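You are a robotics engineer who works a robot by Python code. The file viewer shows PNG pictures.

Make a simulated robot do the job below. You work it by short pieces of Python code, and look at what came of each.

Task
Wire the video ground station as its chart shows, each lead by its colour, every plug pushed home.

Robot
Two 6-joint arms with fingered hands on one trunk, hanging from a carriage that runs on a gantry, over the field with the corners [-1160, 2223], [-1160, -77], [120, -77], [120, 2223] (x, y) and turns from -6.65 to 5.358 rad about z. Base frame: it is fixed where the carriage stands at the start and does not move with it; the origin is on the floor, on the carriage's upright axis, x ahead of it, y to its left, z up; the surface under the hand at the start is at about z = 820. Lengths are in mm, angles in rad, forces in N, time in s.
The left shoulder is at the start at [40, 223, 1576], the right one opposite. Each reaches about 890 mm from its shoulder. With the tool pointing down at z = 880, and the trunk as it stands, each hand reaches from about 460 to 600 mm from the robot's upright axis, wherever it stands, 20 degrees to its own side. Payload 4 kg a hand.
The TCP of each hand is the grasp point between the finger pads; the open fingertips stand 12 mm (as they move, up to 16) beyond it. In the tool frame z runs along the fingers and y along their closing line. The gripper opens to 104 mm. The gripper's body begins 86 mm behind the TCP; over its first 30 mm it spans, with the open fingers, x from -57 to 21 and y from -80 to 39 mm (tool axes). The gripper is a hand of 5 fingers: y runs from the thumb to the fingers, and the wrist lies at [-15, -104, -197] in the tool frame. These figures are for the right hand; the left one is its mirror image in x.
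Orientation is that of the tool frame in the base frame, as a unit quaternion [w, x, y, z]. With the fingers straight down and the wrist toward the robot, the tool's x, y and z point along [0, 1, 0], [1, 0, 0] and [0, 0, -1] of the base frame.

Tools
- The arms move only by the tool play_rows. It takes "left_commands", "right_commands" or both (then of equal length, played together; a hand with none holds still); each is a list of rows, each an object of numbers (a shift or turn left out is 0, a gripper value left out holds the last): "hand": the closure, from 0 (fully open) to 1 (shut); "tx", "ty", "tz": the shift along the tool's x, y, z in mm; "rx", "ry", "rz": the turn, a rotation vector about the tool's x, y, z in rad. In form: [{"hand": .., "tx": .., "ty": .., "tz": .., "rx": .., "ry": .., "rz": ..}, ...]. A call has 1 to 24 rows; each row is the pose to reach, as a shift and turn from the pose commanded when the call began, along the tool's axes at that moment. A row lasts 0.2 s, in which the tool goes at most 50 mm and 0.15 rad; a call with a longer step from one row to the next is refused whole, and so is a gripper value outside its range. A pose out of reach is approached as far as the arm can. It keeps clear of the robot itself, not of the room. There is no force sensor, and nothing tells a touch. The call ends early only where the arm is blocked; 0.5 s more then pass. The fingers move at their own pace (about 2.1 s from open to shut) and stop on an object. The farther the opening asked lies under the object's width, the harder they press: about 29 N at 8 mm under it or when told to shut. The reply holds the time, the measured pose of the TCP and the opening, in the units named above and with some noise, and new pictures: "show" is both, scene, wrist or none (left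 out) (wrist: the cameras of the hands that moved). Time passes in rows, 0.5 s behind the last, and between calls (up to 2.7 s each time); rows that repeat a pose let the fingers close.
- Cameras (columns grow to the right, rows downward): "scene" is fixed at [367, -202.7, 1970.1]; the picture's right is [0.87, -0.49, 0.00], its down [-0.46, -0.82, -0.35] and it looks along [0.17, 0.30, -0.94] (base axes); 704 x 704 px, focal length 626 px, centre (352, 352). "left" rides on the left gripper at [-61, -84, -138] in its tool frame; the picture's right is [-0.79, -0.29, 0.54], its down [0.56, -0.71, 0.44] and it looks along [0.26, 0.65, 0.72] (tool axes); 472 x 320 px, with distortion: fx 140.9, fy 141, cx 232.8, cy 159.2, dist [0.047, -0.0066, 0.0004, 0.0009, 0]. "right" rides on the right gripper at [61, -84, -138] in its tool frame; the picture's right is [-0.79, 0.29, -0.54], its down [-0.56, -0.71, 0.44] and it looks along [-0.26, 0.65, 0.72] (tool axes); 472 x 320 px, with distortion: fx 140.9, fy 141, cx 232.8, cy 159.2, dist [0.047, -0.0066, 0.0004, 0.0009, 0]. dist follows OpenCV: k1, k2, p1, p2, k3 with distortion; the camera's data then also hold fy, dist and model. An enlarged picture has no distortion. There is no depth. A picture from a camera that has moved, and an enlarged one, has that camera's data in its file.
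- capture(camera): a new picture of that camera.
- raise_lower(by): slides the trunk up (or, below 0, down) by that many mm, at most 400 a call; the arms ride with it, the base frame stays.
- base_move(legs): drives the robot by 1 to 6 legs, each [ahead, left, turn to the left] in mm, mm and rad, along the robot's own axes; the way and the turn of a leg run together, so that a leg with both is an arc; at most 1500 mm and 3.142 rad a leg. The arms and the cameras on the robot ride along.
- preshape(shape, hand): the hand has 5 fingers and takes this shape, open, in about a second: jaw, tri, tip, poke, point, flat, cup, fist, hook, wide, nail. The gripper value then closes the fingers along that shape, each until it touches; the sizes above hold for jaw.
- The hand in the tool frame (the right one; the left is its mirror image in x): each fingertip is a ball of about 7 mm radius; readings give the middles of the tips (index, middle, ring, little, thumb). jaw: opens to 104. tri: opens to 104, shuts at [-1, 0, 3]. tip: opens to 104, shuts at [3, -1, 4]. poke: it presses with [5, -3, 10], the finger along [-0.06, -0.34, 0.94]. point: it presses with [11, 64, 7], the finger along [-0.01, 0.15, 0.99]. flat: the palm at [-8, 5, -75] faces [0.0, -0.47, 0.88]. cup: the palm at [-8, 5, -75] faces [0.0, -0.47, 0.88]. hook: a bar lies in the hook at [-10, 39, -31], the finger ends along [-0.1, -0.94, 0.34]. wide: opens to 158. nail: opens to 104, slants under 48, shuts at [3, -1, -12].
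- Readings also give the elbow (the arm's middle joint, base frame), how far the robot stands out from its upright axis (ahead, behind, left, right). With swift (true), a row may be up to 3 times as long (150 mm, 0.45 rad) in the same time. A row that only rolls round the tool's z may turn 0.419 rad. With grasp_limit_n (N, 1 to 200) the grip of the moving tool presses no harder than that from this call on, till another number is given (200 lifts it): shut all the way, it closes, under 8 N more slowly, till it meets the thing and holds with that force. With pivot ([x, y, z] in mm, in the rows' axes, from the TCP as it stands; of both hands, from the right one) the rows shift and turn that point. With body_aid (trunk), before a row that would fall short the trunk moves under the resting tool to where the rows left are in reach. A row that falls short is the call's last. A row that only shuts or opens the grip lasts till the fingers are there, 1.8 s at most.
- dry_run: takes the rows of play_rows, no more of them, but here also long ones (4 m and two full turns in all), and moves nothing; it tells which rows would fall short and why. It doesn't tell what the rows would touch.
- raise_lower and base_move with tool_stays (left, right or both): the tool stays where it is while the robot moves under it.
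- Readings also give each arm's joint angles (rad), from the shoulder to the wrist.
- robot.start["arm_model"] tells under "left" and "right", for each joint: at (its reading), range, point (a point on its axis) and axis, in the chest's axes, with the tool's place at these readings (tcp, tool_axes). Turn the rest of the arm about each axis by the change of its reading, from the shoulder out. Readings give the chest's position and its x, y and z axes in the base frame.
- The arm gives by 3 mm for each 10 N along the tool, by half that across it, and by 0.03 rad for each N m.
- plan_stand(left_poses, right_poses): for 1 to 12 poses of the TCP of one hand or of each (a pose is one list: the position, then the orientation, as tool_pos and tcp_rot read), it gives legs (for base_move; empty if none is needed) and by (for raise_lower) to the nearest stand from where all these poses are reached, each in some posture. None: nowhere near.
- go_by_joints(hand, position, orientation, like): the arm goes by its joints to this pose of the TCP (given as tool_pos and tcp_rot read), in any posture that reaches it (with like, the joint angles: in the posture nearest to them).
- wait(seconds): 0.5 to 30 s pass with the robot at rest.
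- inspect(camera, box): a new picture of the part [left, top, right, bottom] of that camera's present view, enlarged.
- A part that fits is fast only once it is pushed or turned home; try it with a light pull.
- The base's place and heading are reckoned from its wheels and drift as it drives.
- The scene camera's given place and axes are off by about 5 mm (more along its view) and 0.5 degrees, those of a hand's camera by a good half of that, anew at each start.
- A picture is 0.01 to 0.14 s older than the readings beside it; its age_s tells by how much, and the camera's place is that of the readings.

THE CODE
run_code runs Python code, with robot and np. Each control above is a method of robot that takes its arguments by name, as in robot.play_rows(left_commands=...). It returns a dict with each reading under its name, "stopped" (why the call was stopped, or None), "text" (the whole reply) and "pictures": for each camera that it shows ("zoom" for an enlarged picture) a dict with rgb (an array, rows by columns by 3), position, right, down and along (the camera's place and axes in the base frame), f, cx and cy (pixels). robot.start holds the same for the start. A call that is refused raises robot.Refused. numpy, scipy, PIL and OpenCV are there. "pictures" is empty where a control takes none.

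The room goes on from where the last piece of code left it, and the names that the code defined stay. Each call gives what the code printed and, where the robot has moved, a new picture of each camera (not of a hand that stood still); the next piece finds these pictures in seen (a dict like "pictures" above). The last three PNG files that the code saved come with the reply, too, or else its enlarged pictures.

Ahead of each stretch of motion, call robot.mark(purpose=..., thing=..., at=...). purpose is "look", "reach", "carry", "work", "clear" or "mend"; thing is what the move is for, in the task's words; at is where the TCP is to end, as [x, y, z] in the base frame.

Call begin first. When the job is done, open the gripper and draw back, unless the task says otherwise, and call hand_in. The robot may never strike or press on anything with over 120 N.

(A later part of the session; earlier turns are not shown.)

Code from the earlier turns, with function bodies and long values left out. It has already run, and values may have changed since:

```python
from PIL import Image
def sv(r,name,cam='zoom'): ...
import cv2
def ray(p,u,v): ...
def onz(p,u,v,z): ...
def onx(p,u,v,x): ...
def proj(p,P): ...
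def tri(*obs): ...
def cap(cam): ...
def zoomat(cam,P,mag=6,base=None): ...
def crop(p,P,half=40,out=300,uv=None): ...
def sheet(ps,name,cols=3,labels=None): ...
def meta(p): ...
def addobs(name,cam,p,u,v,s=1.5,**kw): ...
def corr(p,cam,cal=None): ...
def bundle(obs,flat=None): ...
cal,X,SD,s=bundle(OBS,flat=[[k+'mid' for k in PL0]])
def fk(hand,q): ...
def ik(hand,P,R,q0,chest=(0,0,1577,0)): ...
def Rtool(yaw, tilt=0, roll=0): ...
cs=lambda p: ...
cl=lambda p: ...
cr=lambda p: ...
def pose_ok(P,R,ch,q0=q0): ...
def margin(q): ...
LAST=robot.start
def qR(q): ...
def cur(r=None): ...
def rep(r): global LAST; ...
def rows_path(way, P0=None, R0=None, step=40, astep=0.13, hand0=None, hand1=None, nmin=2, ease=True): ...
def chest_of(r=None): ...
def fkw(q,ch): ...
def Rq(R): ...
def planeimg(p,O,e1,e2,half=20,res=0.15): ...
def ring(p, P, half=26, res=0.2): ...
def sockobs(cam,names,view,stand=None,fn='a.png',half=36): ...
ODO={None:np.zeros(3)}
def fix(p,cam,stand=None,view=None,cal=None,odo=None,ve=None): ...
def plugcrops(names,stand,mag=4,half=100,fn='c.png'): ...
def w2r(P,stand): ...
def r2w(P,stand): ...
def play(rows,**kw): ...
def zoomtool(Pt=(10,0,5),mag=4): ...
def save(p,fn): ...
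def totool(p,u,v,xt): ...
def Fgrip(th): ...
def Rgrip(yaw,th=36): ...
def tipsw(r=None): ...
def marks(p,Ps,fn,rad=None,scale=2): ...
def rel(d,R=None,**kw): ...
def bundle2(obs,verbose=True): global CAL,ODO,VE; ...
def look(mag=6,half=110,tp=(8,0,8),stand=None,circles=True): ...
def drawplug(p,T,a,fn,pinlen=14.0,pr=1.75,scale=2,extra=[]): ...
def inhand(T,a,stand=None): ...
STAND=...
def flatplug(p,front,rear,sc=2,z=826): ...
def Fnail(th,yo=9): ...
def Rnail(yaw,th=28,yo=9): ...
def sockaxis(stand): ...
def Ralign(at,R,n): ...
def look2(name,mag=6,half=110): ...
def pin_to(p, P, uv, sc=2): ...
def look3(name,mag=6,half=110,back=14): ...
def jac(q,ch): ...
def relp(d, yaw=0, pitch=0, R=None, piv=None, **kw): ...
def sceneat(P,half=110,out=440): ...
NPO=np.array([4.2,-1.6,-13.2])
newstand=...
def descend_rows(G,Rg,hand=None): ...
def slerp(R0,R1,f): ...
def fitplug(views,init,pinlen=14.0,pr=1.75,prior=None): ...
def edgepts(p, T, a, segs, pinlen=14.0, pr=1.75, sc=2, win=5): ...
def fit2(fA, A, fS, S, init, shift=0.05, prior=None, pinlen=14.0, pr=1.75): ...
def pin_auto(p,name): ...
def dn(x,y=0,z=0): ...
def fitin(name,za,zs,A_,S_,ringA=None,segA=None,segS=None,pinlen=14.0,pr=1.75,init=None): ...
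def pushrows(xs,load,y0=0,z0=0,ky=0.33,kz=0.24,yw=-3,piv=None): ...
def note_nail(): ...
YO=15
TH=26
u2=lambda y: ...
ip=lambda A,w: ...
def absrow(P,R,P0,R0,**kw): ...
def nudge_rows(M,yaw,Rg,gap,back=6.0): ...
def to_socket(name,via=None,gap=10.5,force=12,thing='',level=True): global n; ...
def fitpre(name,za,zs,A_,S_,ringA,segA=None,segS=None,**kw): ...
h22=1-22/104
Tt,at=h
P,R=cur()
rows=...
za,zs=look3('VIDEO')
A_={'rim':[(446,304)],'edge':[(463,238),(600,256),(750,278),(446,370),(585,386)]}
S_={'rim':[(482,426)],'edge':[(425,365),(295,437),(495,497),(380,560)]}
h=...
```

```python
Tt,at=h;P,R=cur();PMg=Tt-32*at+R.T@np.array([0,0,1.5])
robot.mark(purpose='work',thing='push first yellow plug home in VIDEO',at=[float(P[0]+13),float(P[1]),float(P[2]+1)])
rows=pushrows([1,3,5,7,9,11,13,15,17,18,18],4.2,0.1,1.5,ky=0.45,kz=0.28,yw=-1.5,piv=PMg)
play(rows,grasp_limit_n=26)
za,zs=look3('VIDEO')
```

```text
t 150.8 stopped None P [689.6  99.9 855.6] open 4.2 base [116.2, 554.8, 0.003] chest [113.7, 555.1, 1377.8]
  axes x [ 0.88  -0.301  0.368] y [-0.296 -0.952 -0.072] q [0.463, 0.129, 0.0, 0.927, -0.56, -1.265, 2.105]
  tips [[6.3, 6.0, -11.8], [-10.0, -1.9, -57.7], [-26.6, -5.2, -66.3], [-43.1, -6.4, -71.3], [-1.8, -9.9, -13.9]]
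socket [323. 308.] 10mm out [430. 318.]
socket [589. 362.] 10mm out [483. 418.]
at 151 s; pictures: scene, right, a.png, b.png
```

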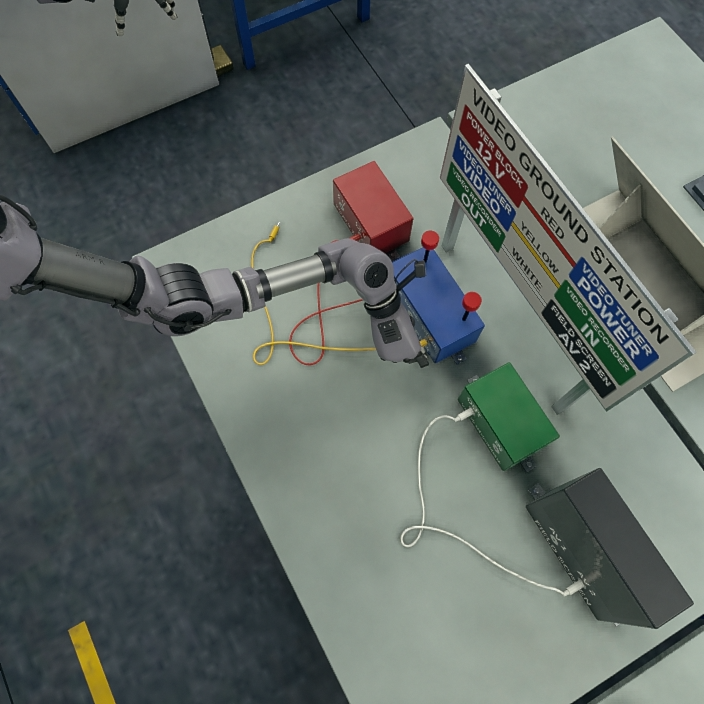

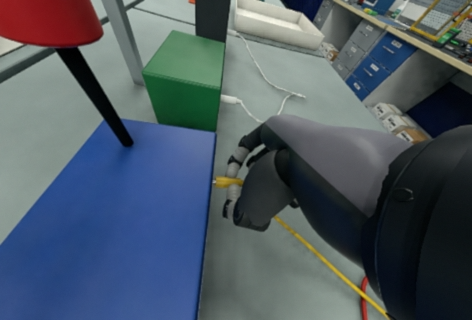

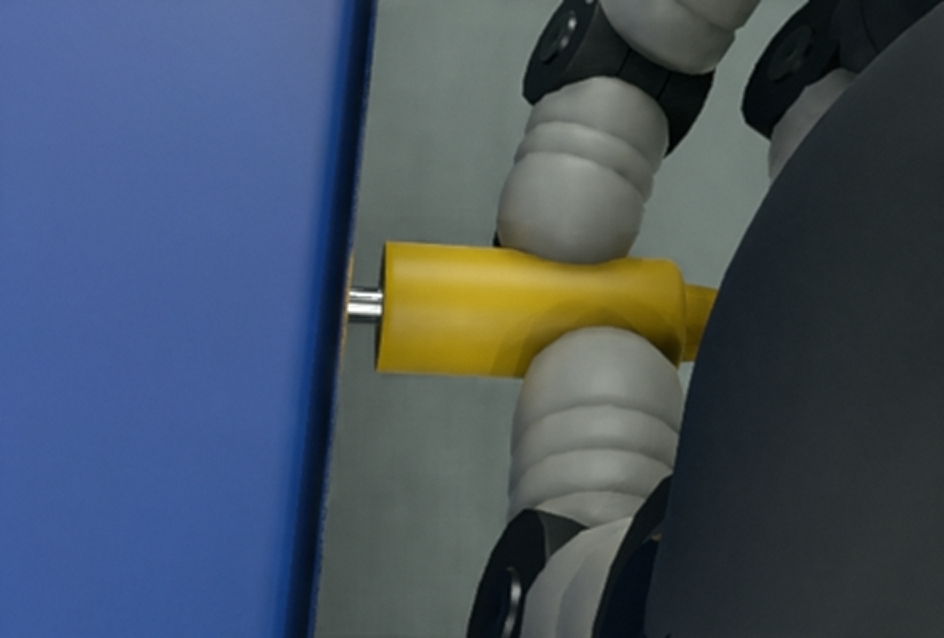

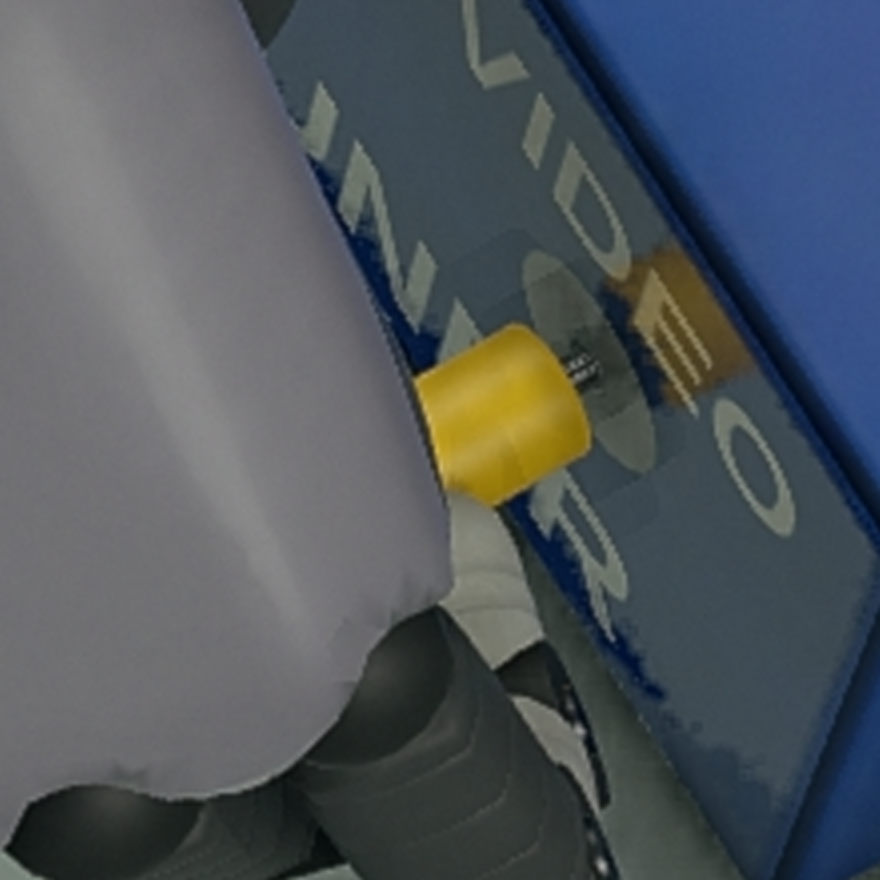

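```python
A_={'rim':[(379,306)],'edge':[(390,241),(495,247),(660,259),(380,372),(515,378)]}
S_={'rim':[(569,383)],'edge':[(510,323),(420,374),(585,455),(505,502)]}
T,a,h=fitin('VIDEO',za,zs,A_,S_,ringA=(347,303),segA=[(-1,1,4),(-1,6,10),(-1,23,26),(1,1,5),(1,8,12)],segS=[(-1,1,3),(-1,5,8),(1,1,3),(1,5,8)])
```

```text
view shift [ 2.13  0.56 -0.33]
fit rms 0.11 tip [717.7 100.1 865. ] yaw,pitch [2.7 1.5] scene shift [ 0. -0.] sd [0.1 0.2 0.3 0.5 1. ]
fit rms 0.1 tip [717.8  99.9 865. ] yaw,pitch [2.2 1.3] scene shift [ 0.1 -0. ] sd [0.1 0.1 0.3 0.4 0.7]
tip - socket [8.54 0.17 0.12] front - socket [-3.7  -0.3  -0.16] rear grip - socket [-22.68  -1.02  -0.59]
index behind tip 30.3 offset (world axes) [ 0.2 -8.7  4.1]
thumb behind tip 32.9 offset (world axes) [-0.4  9.1  4.2]
tool [ 28.5 -12.    2.1] [ 0.876 -0.332  0.35 ]
at 151 s; pictures: a.png, b.png
```

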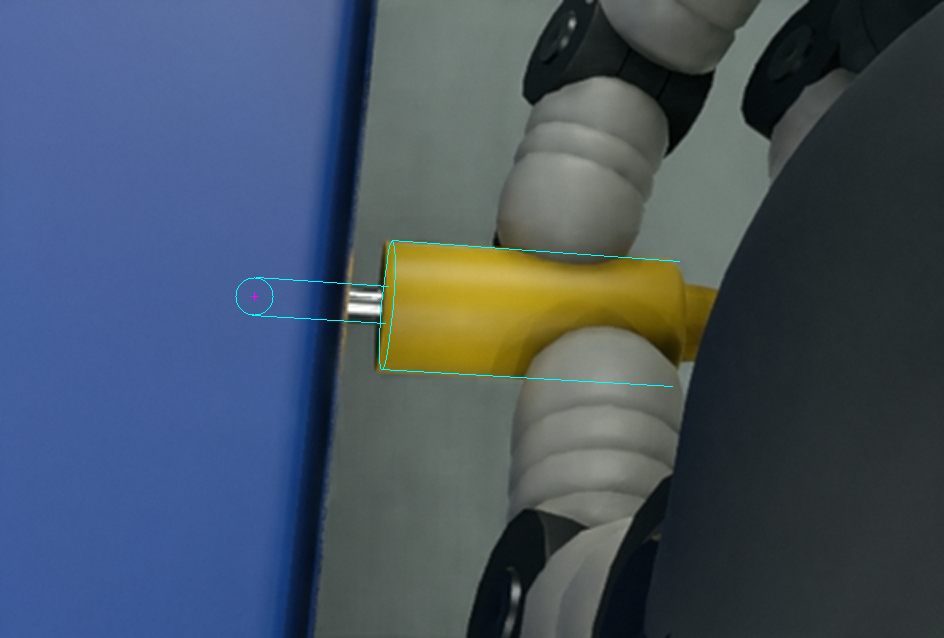

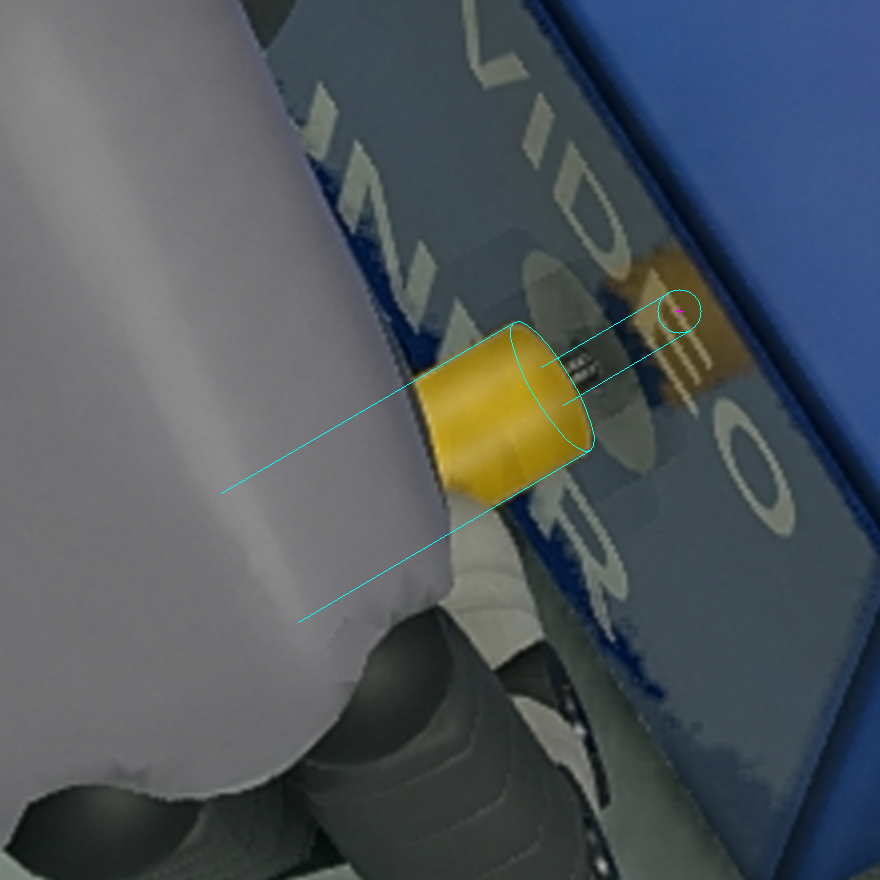

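```python
rows=[relp(dn(x,y,z),0,0,piv=PMg,hand=1.0) for x,y,z in[(0.3,1.2,0.7),(0.8,2.3,1.3),(2.0,2.8,1.6),(3.5,3.0,1.7),(4.5,3.1,1.8)]]
play(rows,grasp_limit_n=26)
za,zs=look3('VIDEO')
```

```text
t 152.1 stopped None P [694.2 101.3 855.3] open 3.8 base [116.2, 554.8, 0.003] chest [113.4, 554.9, 1377.8]
  axes x [ 0.88  -0.303  0.366] y [-0.298 -0.952 -0.073] q [0.478, 0.124, 0.0, 0.908, -0.567, -1.265, 2.108]
  tips [[7.1, 8.0, -12.1], [-10.0, -1.9, -57.7], [-26.6, -5.2, -66.3], [-43.1, -6.4, -71.3], [-1.3, -9.7, -13.4]]
socket [324. 308.] 10mm out [429. 318.]
socket [589. 362.] 10mm out [483. 418.]
at 152 s; pictures: scene, right, a.png, b.png
```

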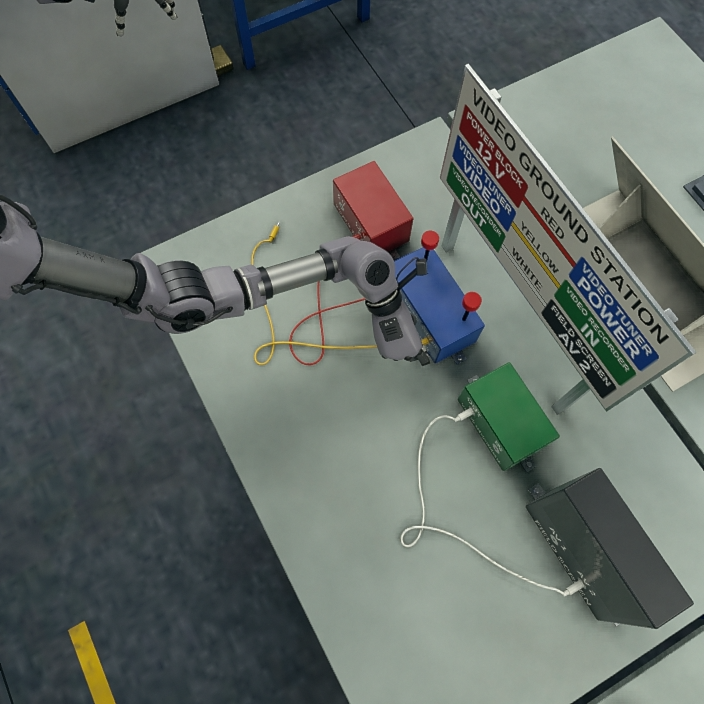

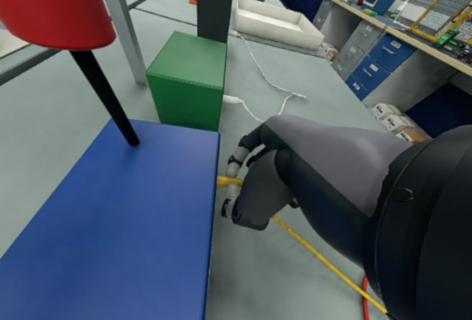

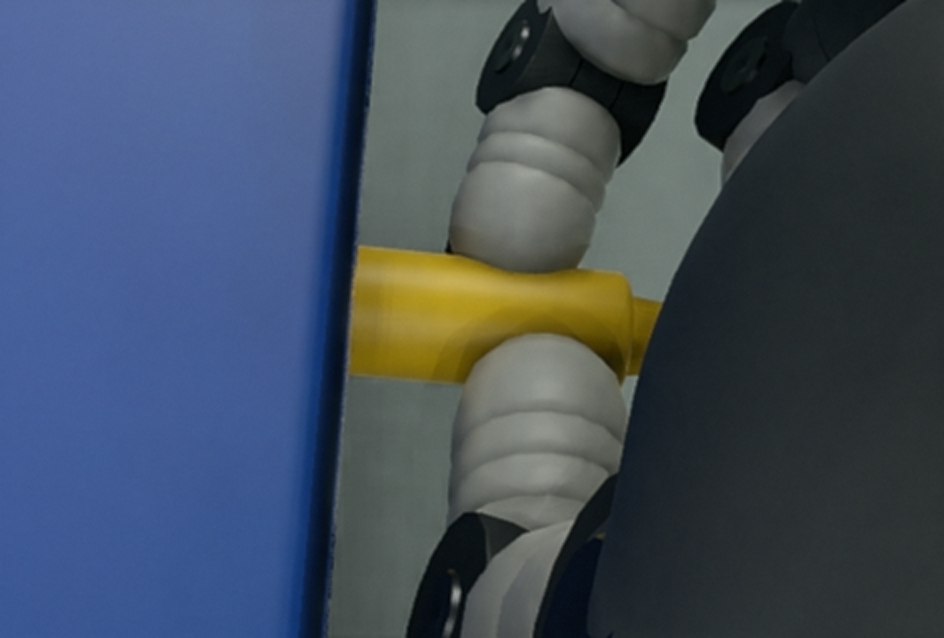

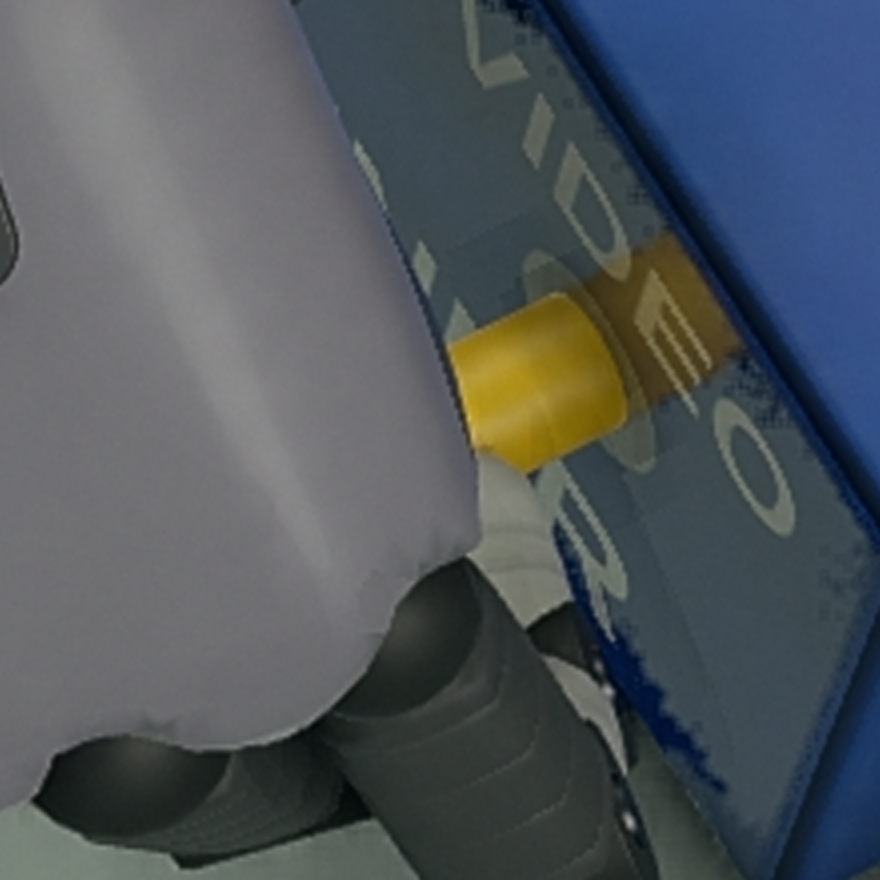

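```python
P,R=cur()
robot.mark(purpose='work',thing='light pull on first yellow plug',at=[float(P[0]-3.5),float(P[1]),float(P[2])])
rows=[relp(dn(x,y,z),0,0,piv=PMg,hand=1.0) for x,y,z in[(-4,-1.6,-1.5),(-8.5,-3.3,-3.0),(-12,-4.2,-3.7),(-14.5,-4.6,-3.9)]]
play(rows,grasp_limit_n=26)
za,zs=look3('VIDEO')
zy=sceneat(np.array([555,480,826]),half=200,out=500);marks(cs(zy),[],'c.png')
```

```text
t 153.4 stopped None P [689.8 102.2 856.3] open 3.8 base [116.3, 554.8, 0.003] chest [116.6, 555.4, 1377.7]
  axes x [ 0.879 -0.296  0.373] y [-0.289 -0.954 -0.076] q [0.445, 0.131, 0.0, 0.953, -0.555, -1.264, 2.098]
  tips [[7.1, 8.0, -12.1], [-9.7, -1.4, -59.1], [-26.6, -5.2, -66.3], [-42.9, -5.4, -70.7], [1.3, -12.4, -12.0]]
socket [321. 307.] 10mm out [427. 317.]
socket [589. 362.] 10mm out [483. 418.]
at 153 s; pictures: scene, left, a.png, b.png, c.png
```

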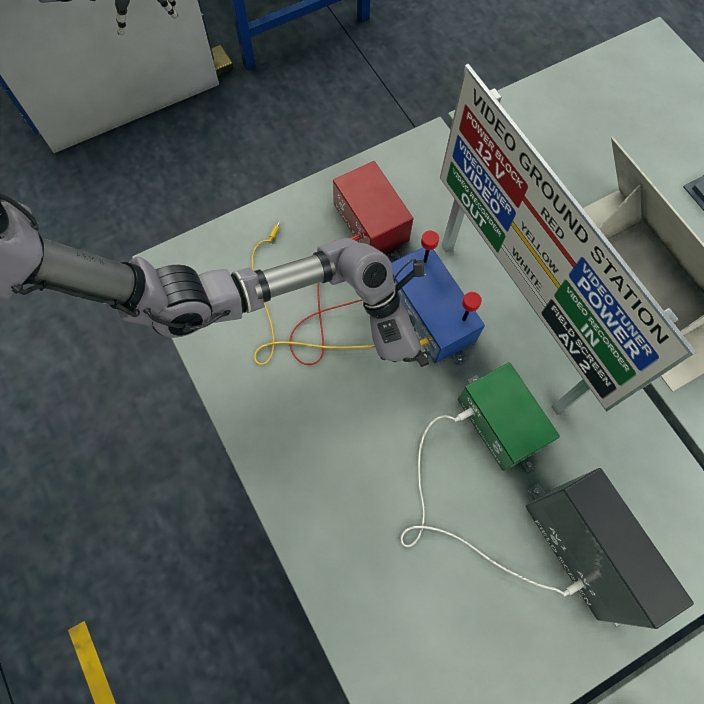

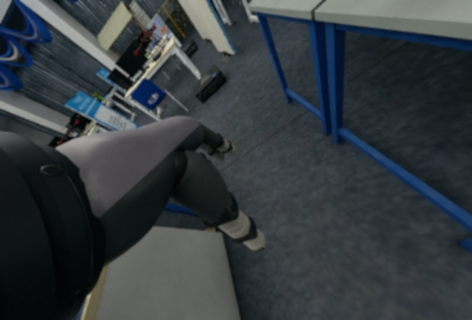

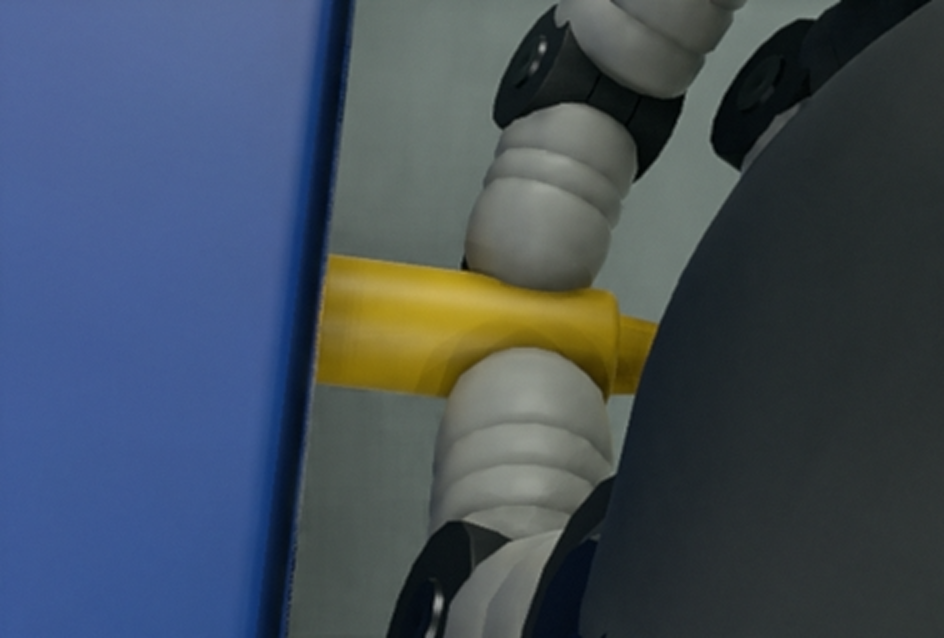

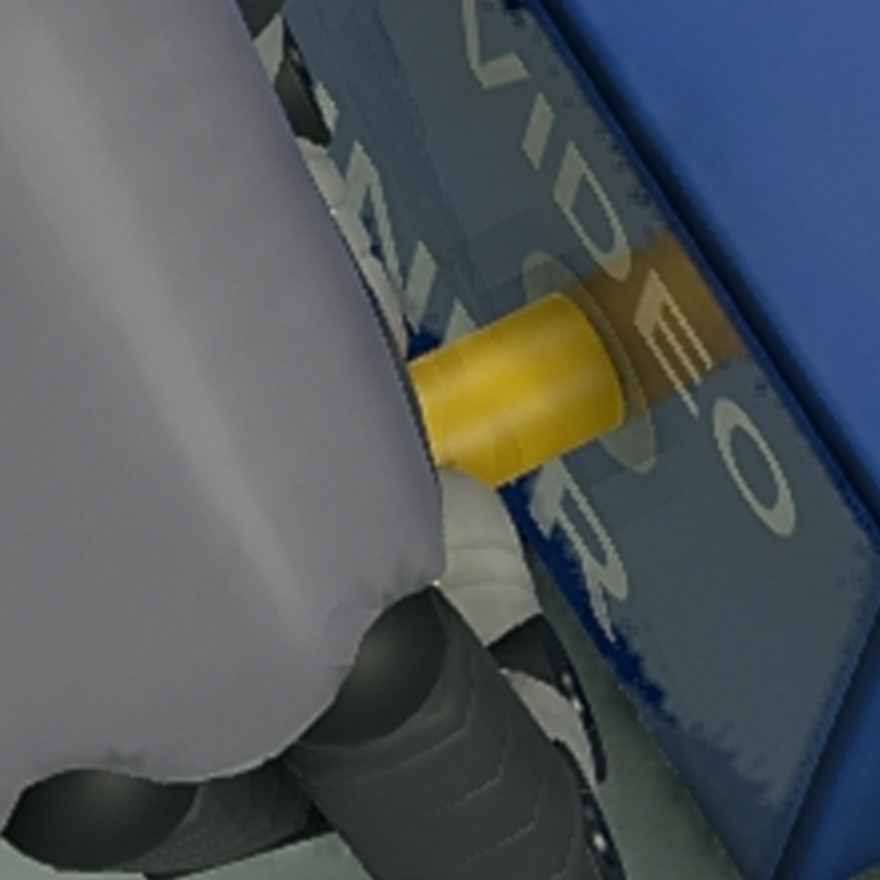

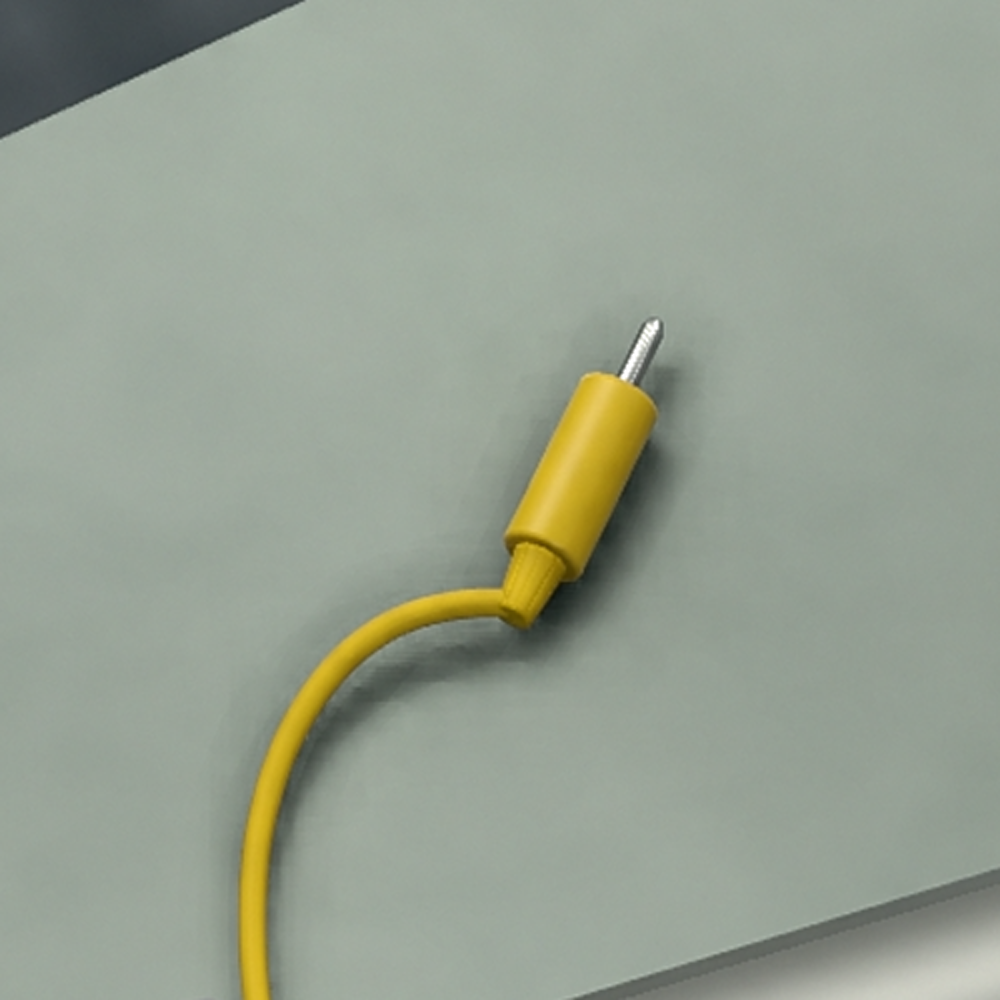

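```python
M,yaw=flatplug(cs(zy),(620,397),(543,556));ax=u2(yaw);Rg=Rnail(yaw,TH,YO)
drawplug(cs(zy),M+(14+12.25)*ax,ax,'c.png')
dy=265.0
G=w2r(M-5.5*ax,STAND);G[2]=825.3
Hs=G+[0,-dy,85]-Rg@NPO
P,R=cur()
rows=[dict(hand=h22),dict(hand=h22),rel([0,0,8],hand=h22),rel([-1,0,24],hand=h22),rel([-12,4,42],hand=h22)]
Pa=P+[-12,4,42]
for f,z in((0.15,8),(0.35,13),(0.56,13),(0.76,9),(0.92,3),(1,0)):
    rows.append(absrow(Pa+(Hs-Pa)*f+[0,0,z],slerp(R,Rg,f),P,R,hand=h22))
dr=robot.dry_run(right_commands=rows)['text'];print(Hs,dr)
q,e,_=ik('right',G-Rg@NPO,Rg,LAST['right_joint angles'],chest=np.array([117,556+dy,1378,0]));print(q.round(2),e)
if 'every row' in dr and e<1:
    robot.mark(purpose='clear',thing='first yellow plug in VIDEO',at=[float(v) for v in Hs])
    play(rows,grasp_limit_n=200)
    robot.mark(purpose='reach',thing='second yellow plug',at=[float(v) for v in (G-Rg@NPO)])
    rep(robot.base_move(legs=[[0,dy,0]]))
    newstand('A6')
    b=fix(cap('right'),'right',STAND)
    za=zoomat('right',M+4*ax,5,b);fA=fix(za,'right',STAND)
    drawplug(fA,M+(14+12.25)*ax,ax,'a.png')
    def seatsheet(ks,fn='b.png'):
        ims=[]
        for k in ks:
            z=sceneat(X[k]-[5,0,0],half=60,out=200);f=cs(z)
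            im=marks(f,[X[k]],None)['rgb']
            for t in np.linspace(0,2*np.pi,30):
                for rr in(6,10):
                    u,v=(proj(f,X[k]+[0,rr*np.cos(t),rr*np.sin(t)])+.5)*2-.5;cv2.circle(im,(int(round(u)),int(round(v))),1,(0,255,255),-1)
            cv2.putText(im,k,(5,20),0,0.7,(255,255,255),2);ims.append(im)
        while len(ims)%3:ims.append(ims[0]*0)
        Image.fromarray(np.vstack([np.hstack(ims[i:i+3]) for i in range(0,len(ims),3)])).save(fn)
    seatsheet(['12V','POWER','VIDEO'])
```

```text
mid [566.8 478.  826. ] yaw 40.1 len 27.7
[566.537 212.919 896.478] every row is in reach
right fingertips at the last pose, as now bent (base frame): [[570.0, 204.0, 908.0], [535.0, 195.0, 944.0], [517.0, 190.0, 943.0], [502.0, 183.0, 941.0], [556.0, 220.0, 907.0]]
[-0.15  0.07  0.    1.6  -0.37 -0.89  1.47] 2.851563497964418e-12
Traceback (most recent call last):
  File "code122", line 15, in <module>
    play(rows,grasp_limit_n=200)
    ~~~~^^^^^^^^^^^^^^^^^^^^^^^^
  File "code17", line 14, in play
    return rep(robot.play_rows(right_commands=rows,**kw))
               ~~~~~~~~~~~~~~~^^^^^^^^^^^^^^^^^^^^^^^^^^
Refused: row 8 steps farther than a row can; nothing moved
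at 153 s; pictures: scene, c.png
```

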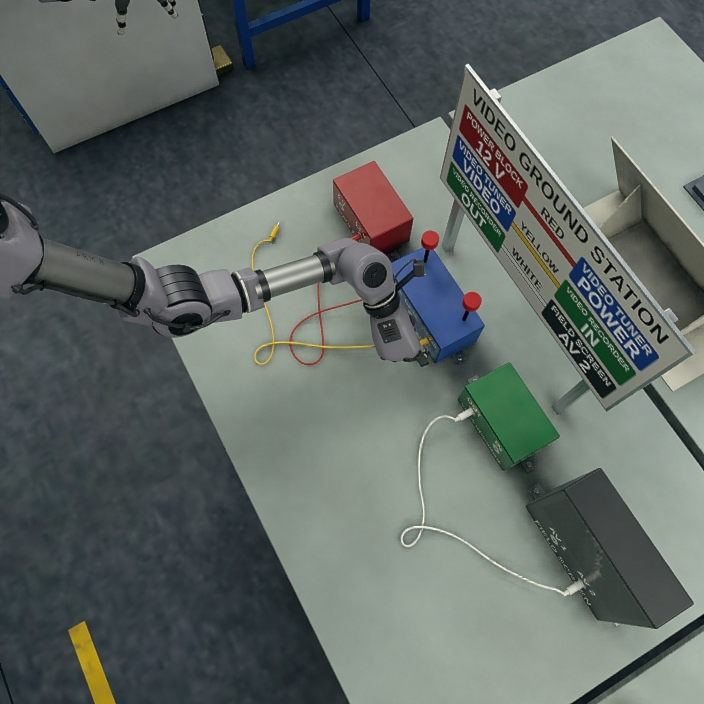

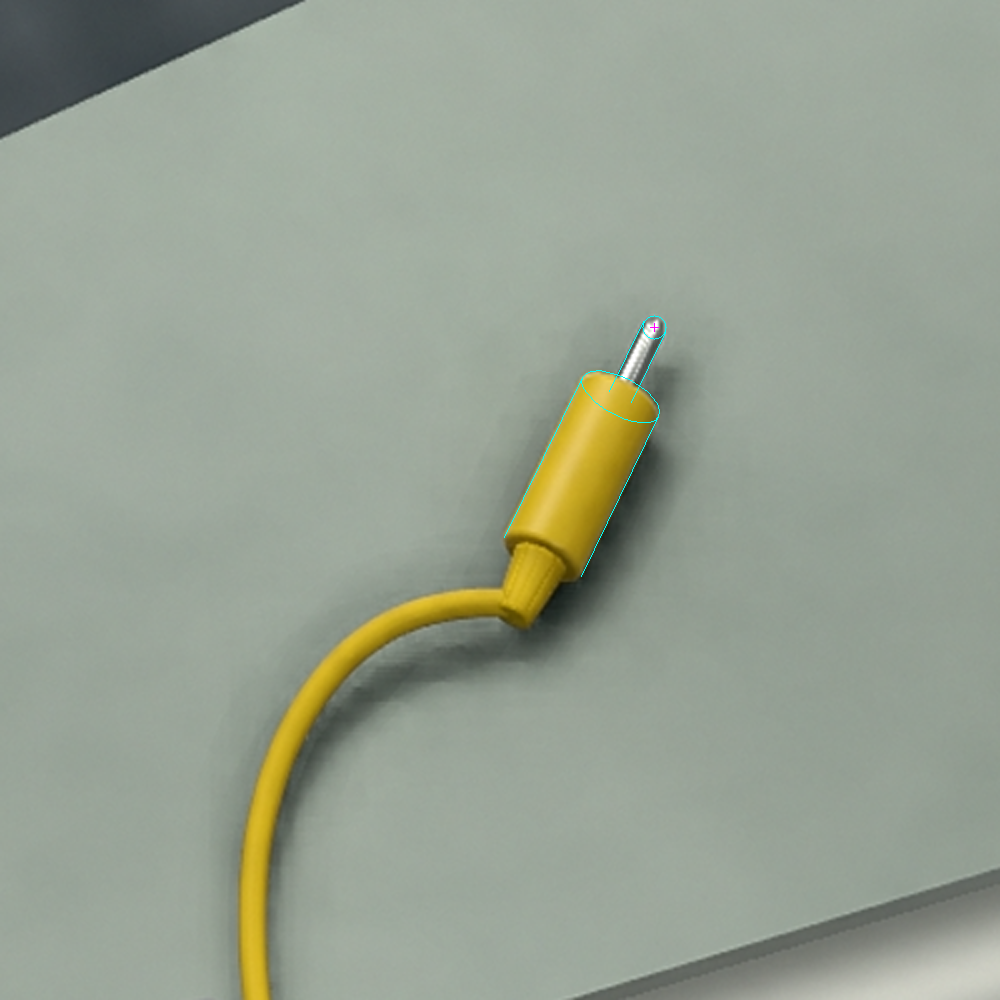

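```python
def seatsheet(ks,fn='b.png'):
    ims=[]
    for k in ks:
        z=sceneat(X[k]-[5,0,0],half=60,out=200);f=cs(z)
        im=marks(f,[X[k]],None)['rgb']
        for t in np.linspace(0,2*np.pi,30):
            for rr in(6,10):
                u,v=(proj(f,X[k]+[0,rr*np.cos(t),rr*np.sin(t)])+.5)*2-.5;cv2.circle(im,(int(round(u)),int(round(v))),1,(0,255,255),-1)
        cv2.putText(im,k,(5,20),0,0.7,(255,255,255),2);ims.append(im)
    while len(ims)%3:ims.append(ims[0]*0)
    Image.fromarray(np.vstack([np.hstack(ims[i:i+3]) for i in range(0,len(ims),3)])).save(fn)
P,R=cur()
rows=[dict(hand=h22),dict(hand=h22),rel([0,0,8],hand=h22),rel([-1,0,24],hand=h22),rel([-12,4,42],hand=h22)]
for f,z in((0.14,8),(0.32,13),(0.5,14),(0.68,11),(0.84,6),(0.95,2),(1,0)):
    rows.append(absrow(Pa+(Hs-Pa)*f+[0,0,z],slerp(R,Rg,f),P,R,hand=h22))
robot.mark(purpose='clear',thing='first yellow plug in VIDEO',at=[float(v) for v in Hs])
play(rows,grasp_limit_n=200)
robot.mark(purpose='reach',thing='second yellow plug',at=[float(v) for v in (G-Rg@NPO)])
rep(robot.base_move(legs=[[0,dy,0]]))
newstand('A6')
b=fix(cap('right'),'right',STAND)
za=zoomat('right',M+4*ax,5,b);fA=fix(za,'right',STAND)
drawplug(fA,M+(14+12.25)*ax,ax,'a.png')
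seatsheet(['12V','POWER','VIDEO'])
```

```text
t 157.4 stopped None P [564.9 210.3 895.6] open 23.1 base [116.3, 554.8, 0.003] chest [116.3, 555.3, 1377.7]
  axes x [0.833 0.358 0.422] y [ 0.431 -0.898 -0.088] q [-0.164, 0.093, 0.0, 1.89, -0.305, -1.155, 1.374]
  tips [[8.4, 17.8, -11.5], [-10.1, -4.4, -47.0], [-26.0, -6.8, -55.4], [-41.9, -10.8, -61.8], [0.7, -18.7, -12.6]]
t 159.6 stopped None P [563.7 478.3 895. ] open 23.1 base [115.6, 821.8, -0.001] chest [117.3, 822.3, 1377.1]
  axes x [0.833 0.357 0.422] y [ 0.429 -0.899 -0.086] q [-0.164, 0.093, 0.0, 1.888, -0.304, -1.155, 1.375]
  tips [[8.4, 17.8, -11.5], [-10.1, -4.4, -47.0], [-26.0, -6.8, -55.4], [-41.9, -10.8, -61.8], [0.7, -18.7, -12.6]]
at 160 s; pictures: scene, right, left, a.png, b.png
```

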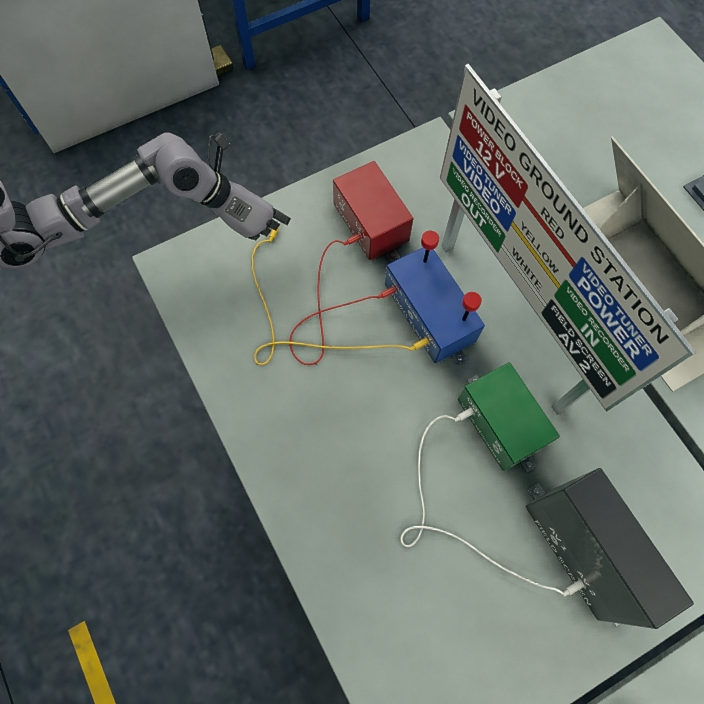

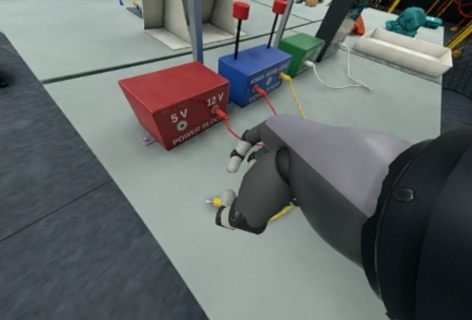

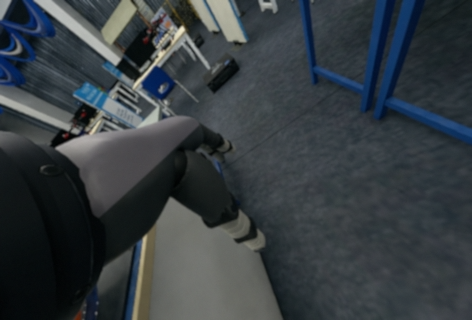

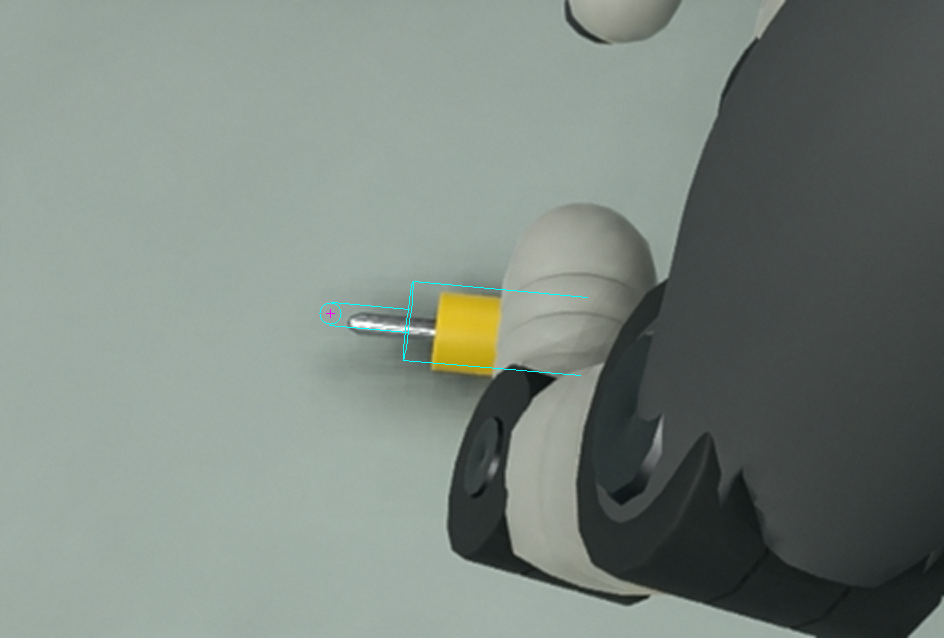

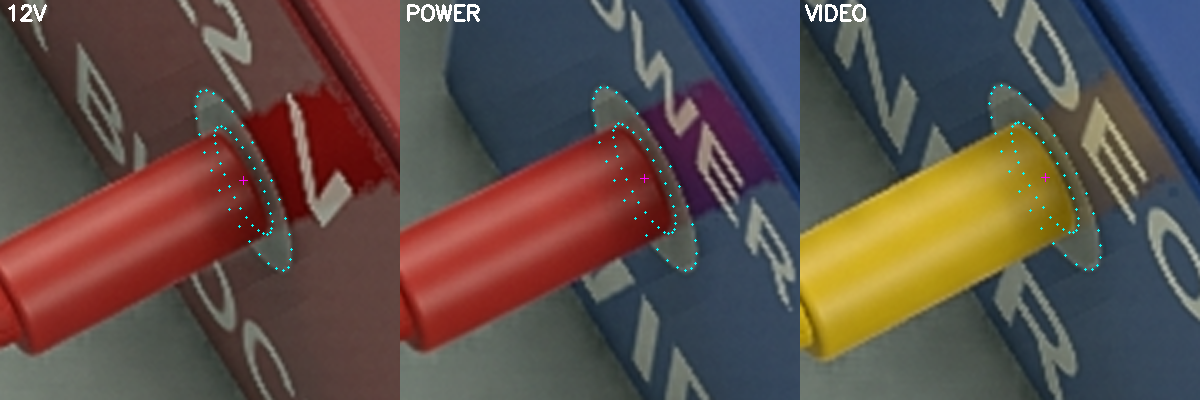

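```python
pf=lambda u,v:onz(fA,(u+.5)/2-.5,(v+.5)/2-.5,826)
tip=pf(359,323);fr=pf(436,332);print(tip,fr,np.degrees(np.arctan2(*(tip-fr)[[1,0]])),np.linalg.norm(tip-fr))
Mh=0.5*((tip-26.25*ax)+(fr-14*ax));print(Mh-M)
ODO[STAND][:2]+=(M-Mh)[:2]
G=w2r(M-5.5*ax,STAND);G[2]=825.3
rows=descend_rows(G,Rg)
for r_ in rows: r_['hand']=h22
play(rows)
print(tipsw()[[0,4]].round(1),G)
za,zs=look(4,160,(4,0,-8),circles=False)
mid=tipsw()[[0,4]].mean(0)
if np.linalg.norm((mid-G)[:2])<3 and mid[2]<829:
    play([dict(hand=1.0)],grasp_limit_n=5)
    P,R=cur()
    robot.mark(purpose='carry',thing='second yellow plug',at=[float(P[0]),float(P[1]),float(P[2]+40)])
    play([rel([0,0,z],hand=1.0) for z in (5,13,21,30,40)],grasp_limit_n=5)
    za,zs=look(6,110,(10,-3,-8))
```

```text
[582.565 492.741 826.   ] [573.047 485.147 826.   ] 38.586364453974724 12.177334845199624
[-4.424 -1.996  0.   ]
t 161.3 stopped None P [564.3 476.3 815.3] open 23.2 base [117.5, 825.3, -0.001] chest [117.3, 822.5, 1377.2]
  axes x [0.829 0.366 0.424] y [ 0.438 -0.895 -0.084] q [-0.164, 0.082, 0.0, 1.616, -0.367, -0.89, 1.47]
  tips [[7.1, 16.1, -13.3], [-10.1, -4.4, -47.0], [-26.0, -6.8, -55.4], [-41.9, -10.8, -61.8], [1.3, -18.4, -13.7]]
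[[572.6 461.1 829. ]
 [552.5 489.8 829.7]] [560.506 476.452 825.3  ]
at 161 s; pictures: scene, right, a.png, b.png
```

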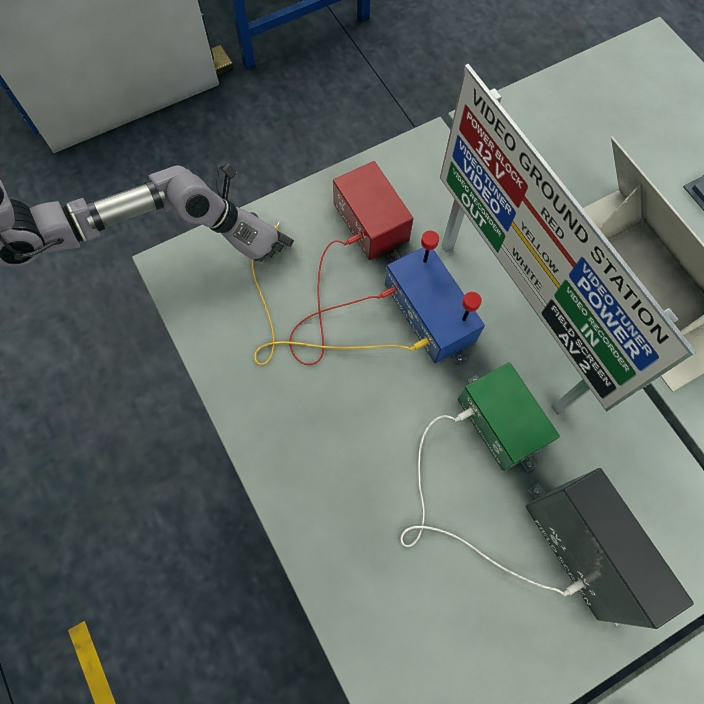

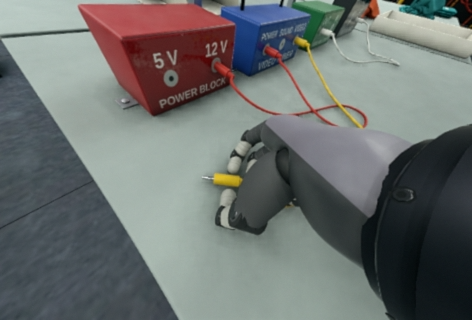

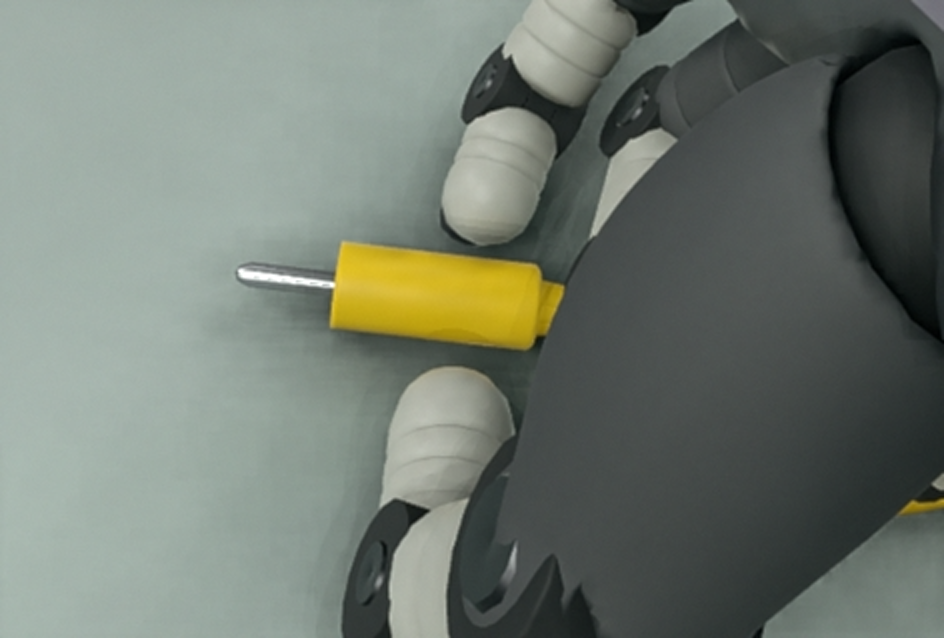

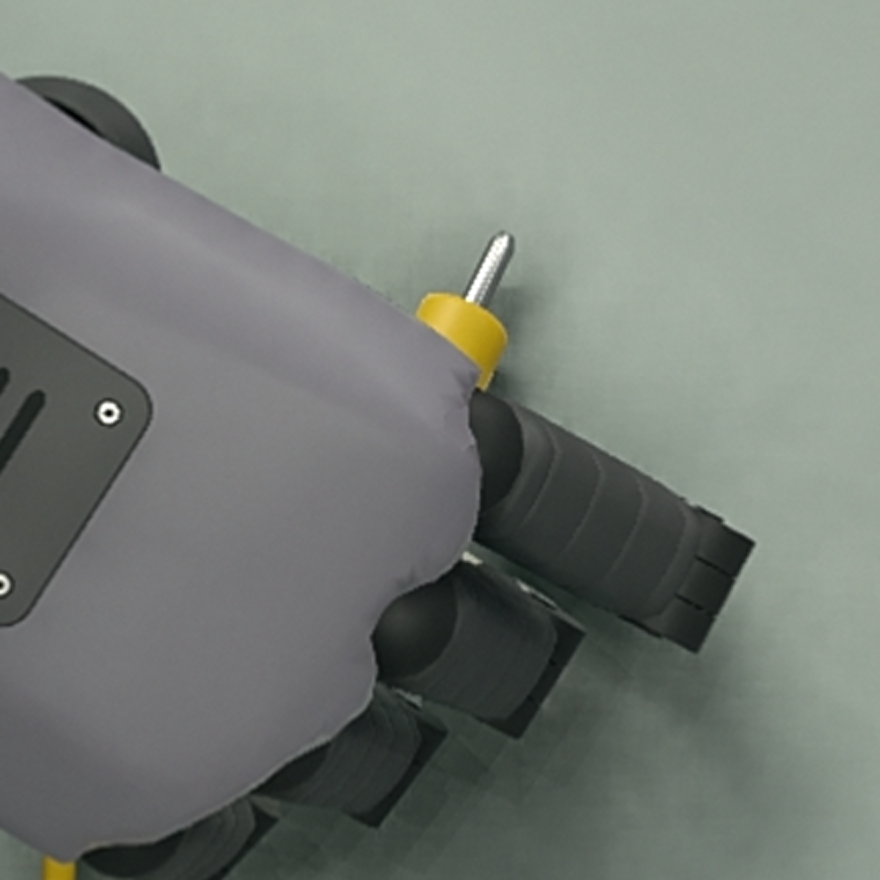

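```python
play([rel([0,0,-2],hand=h22),rel([0,0,-2],hand=1.0)],grasp_limit_n=5)
P,R=cur()
robot.mark(purpose='carry',thing='second yellow plug',at=[float(P[0]),float(P[1]),float(P[2]+40)])
play([rel([0,0,z],hand=1.0) for z in (5,13,21,30,41)],grasp_limit_n=5)
za,zs=look(6,110,(10,-3,-8))
```

```text
t 162.2 stopped None P [565.1 476.5 814.6] open 14.4 base [117.6, 825.2, -0.001] chest [117.7, 822.3, 1377.1]
  axes x [0.828 0.366 0.425] y [ 0.438 -0.895 -0.081] q [-0.162, 0.082, 0.0, 1.613, -0.368, -0.887, 1.471]
  tips [[6.8, 10.3, -11.6], [-10.1, -4.4, -47.0], [-26.0, -6.8, -55.4], [-41.9, -10.8, -61.8], [1.3, -15.6, -13.7]]
t 163.6 stopped None P [563.7 477.1 851.5] open 8.4 base [117.6, 825.2, -0.001] chest [117.3, 822.6, 1377.1]
  axes x [0.829 0.365 0.423] y [ 0.438 -0.895 -0.086] q [-0.175, 0.091, 0.0, 1.752, -0.328, -1.012, 1.419]
  tips [[7.3, 8.1, -11.6], [-10.2, -2.7, -52.7], [-27.3, -6.0, -60.7], [-41.9, -9.2, -66.8], [-0.4, -13.7, -14.5]]
at 164 s; pictures: scene, right, a.png, b.png
```

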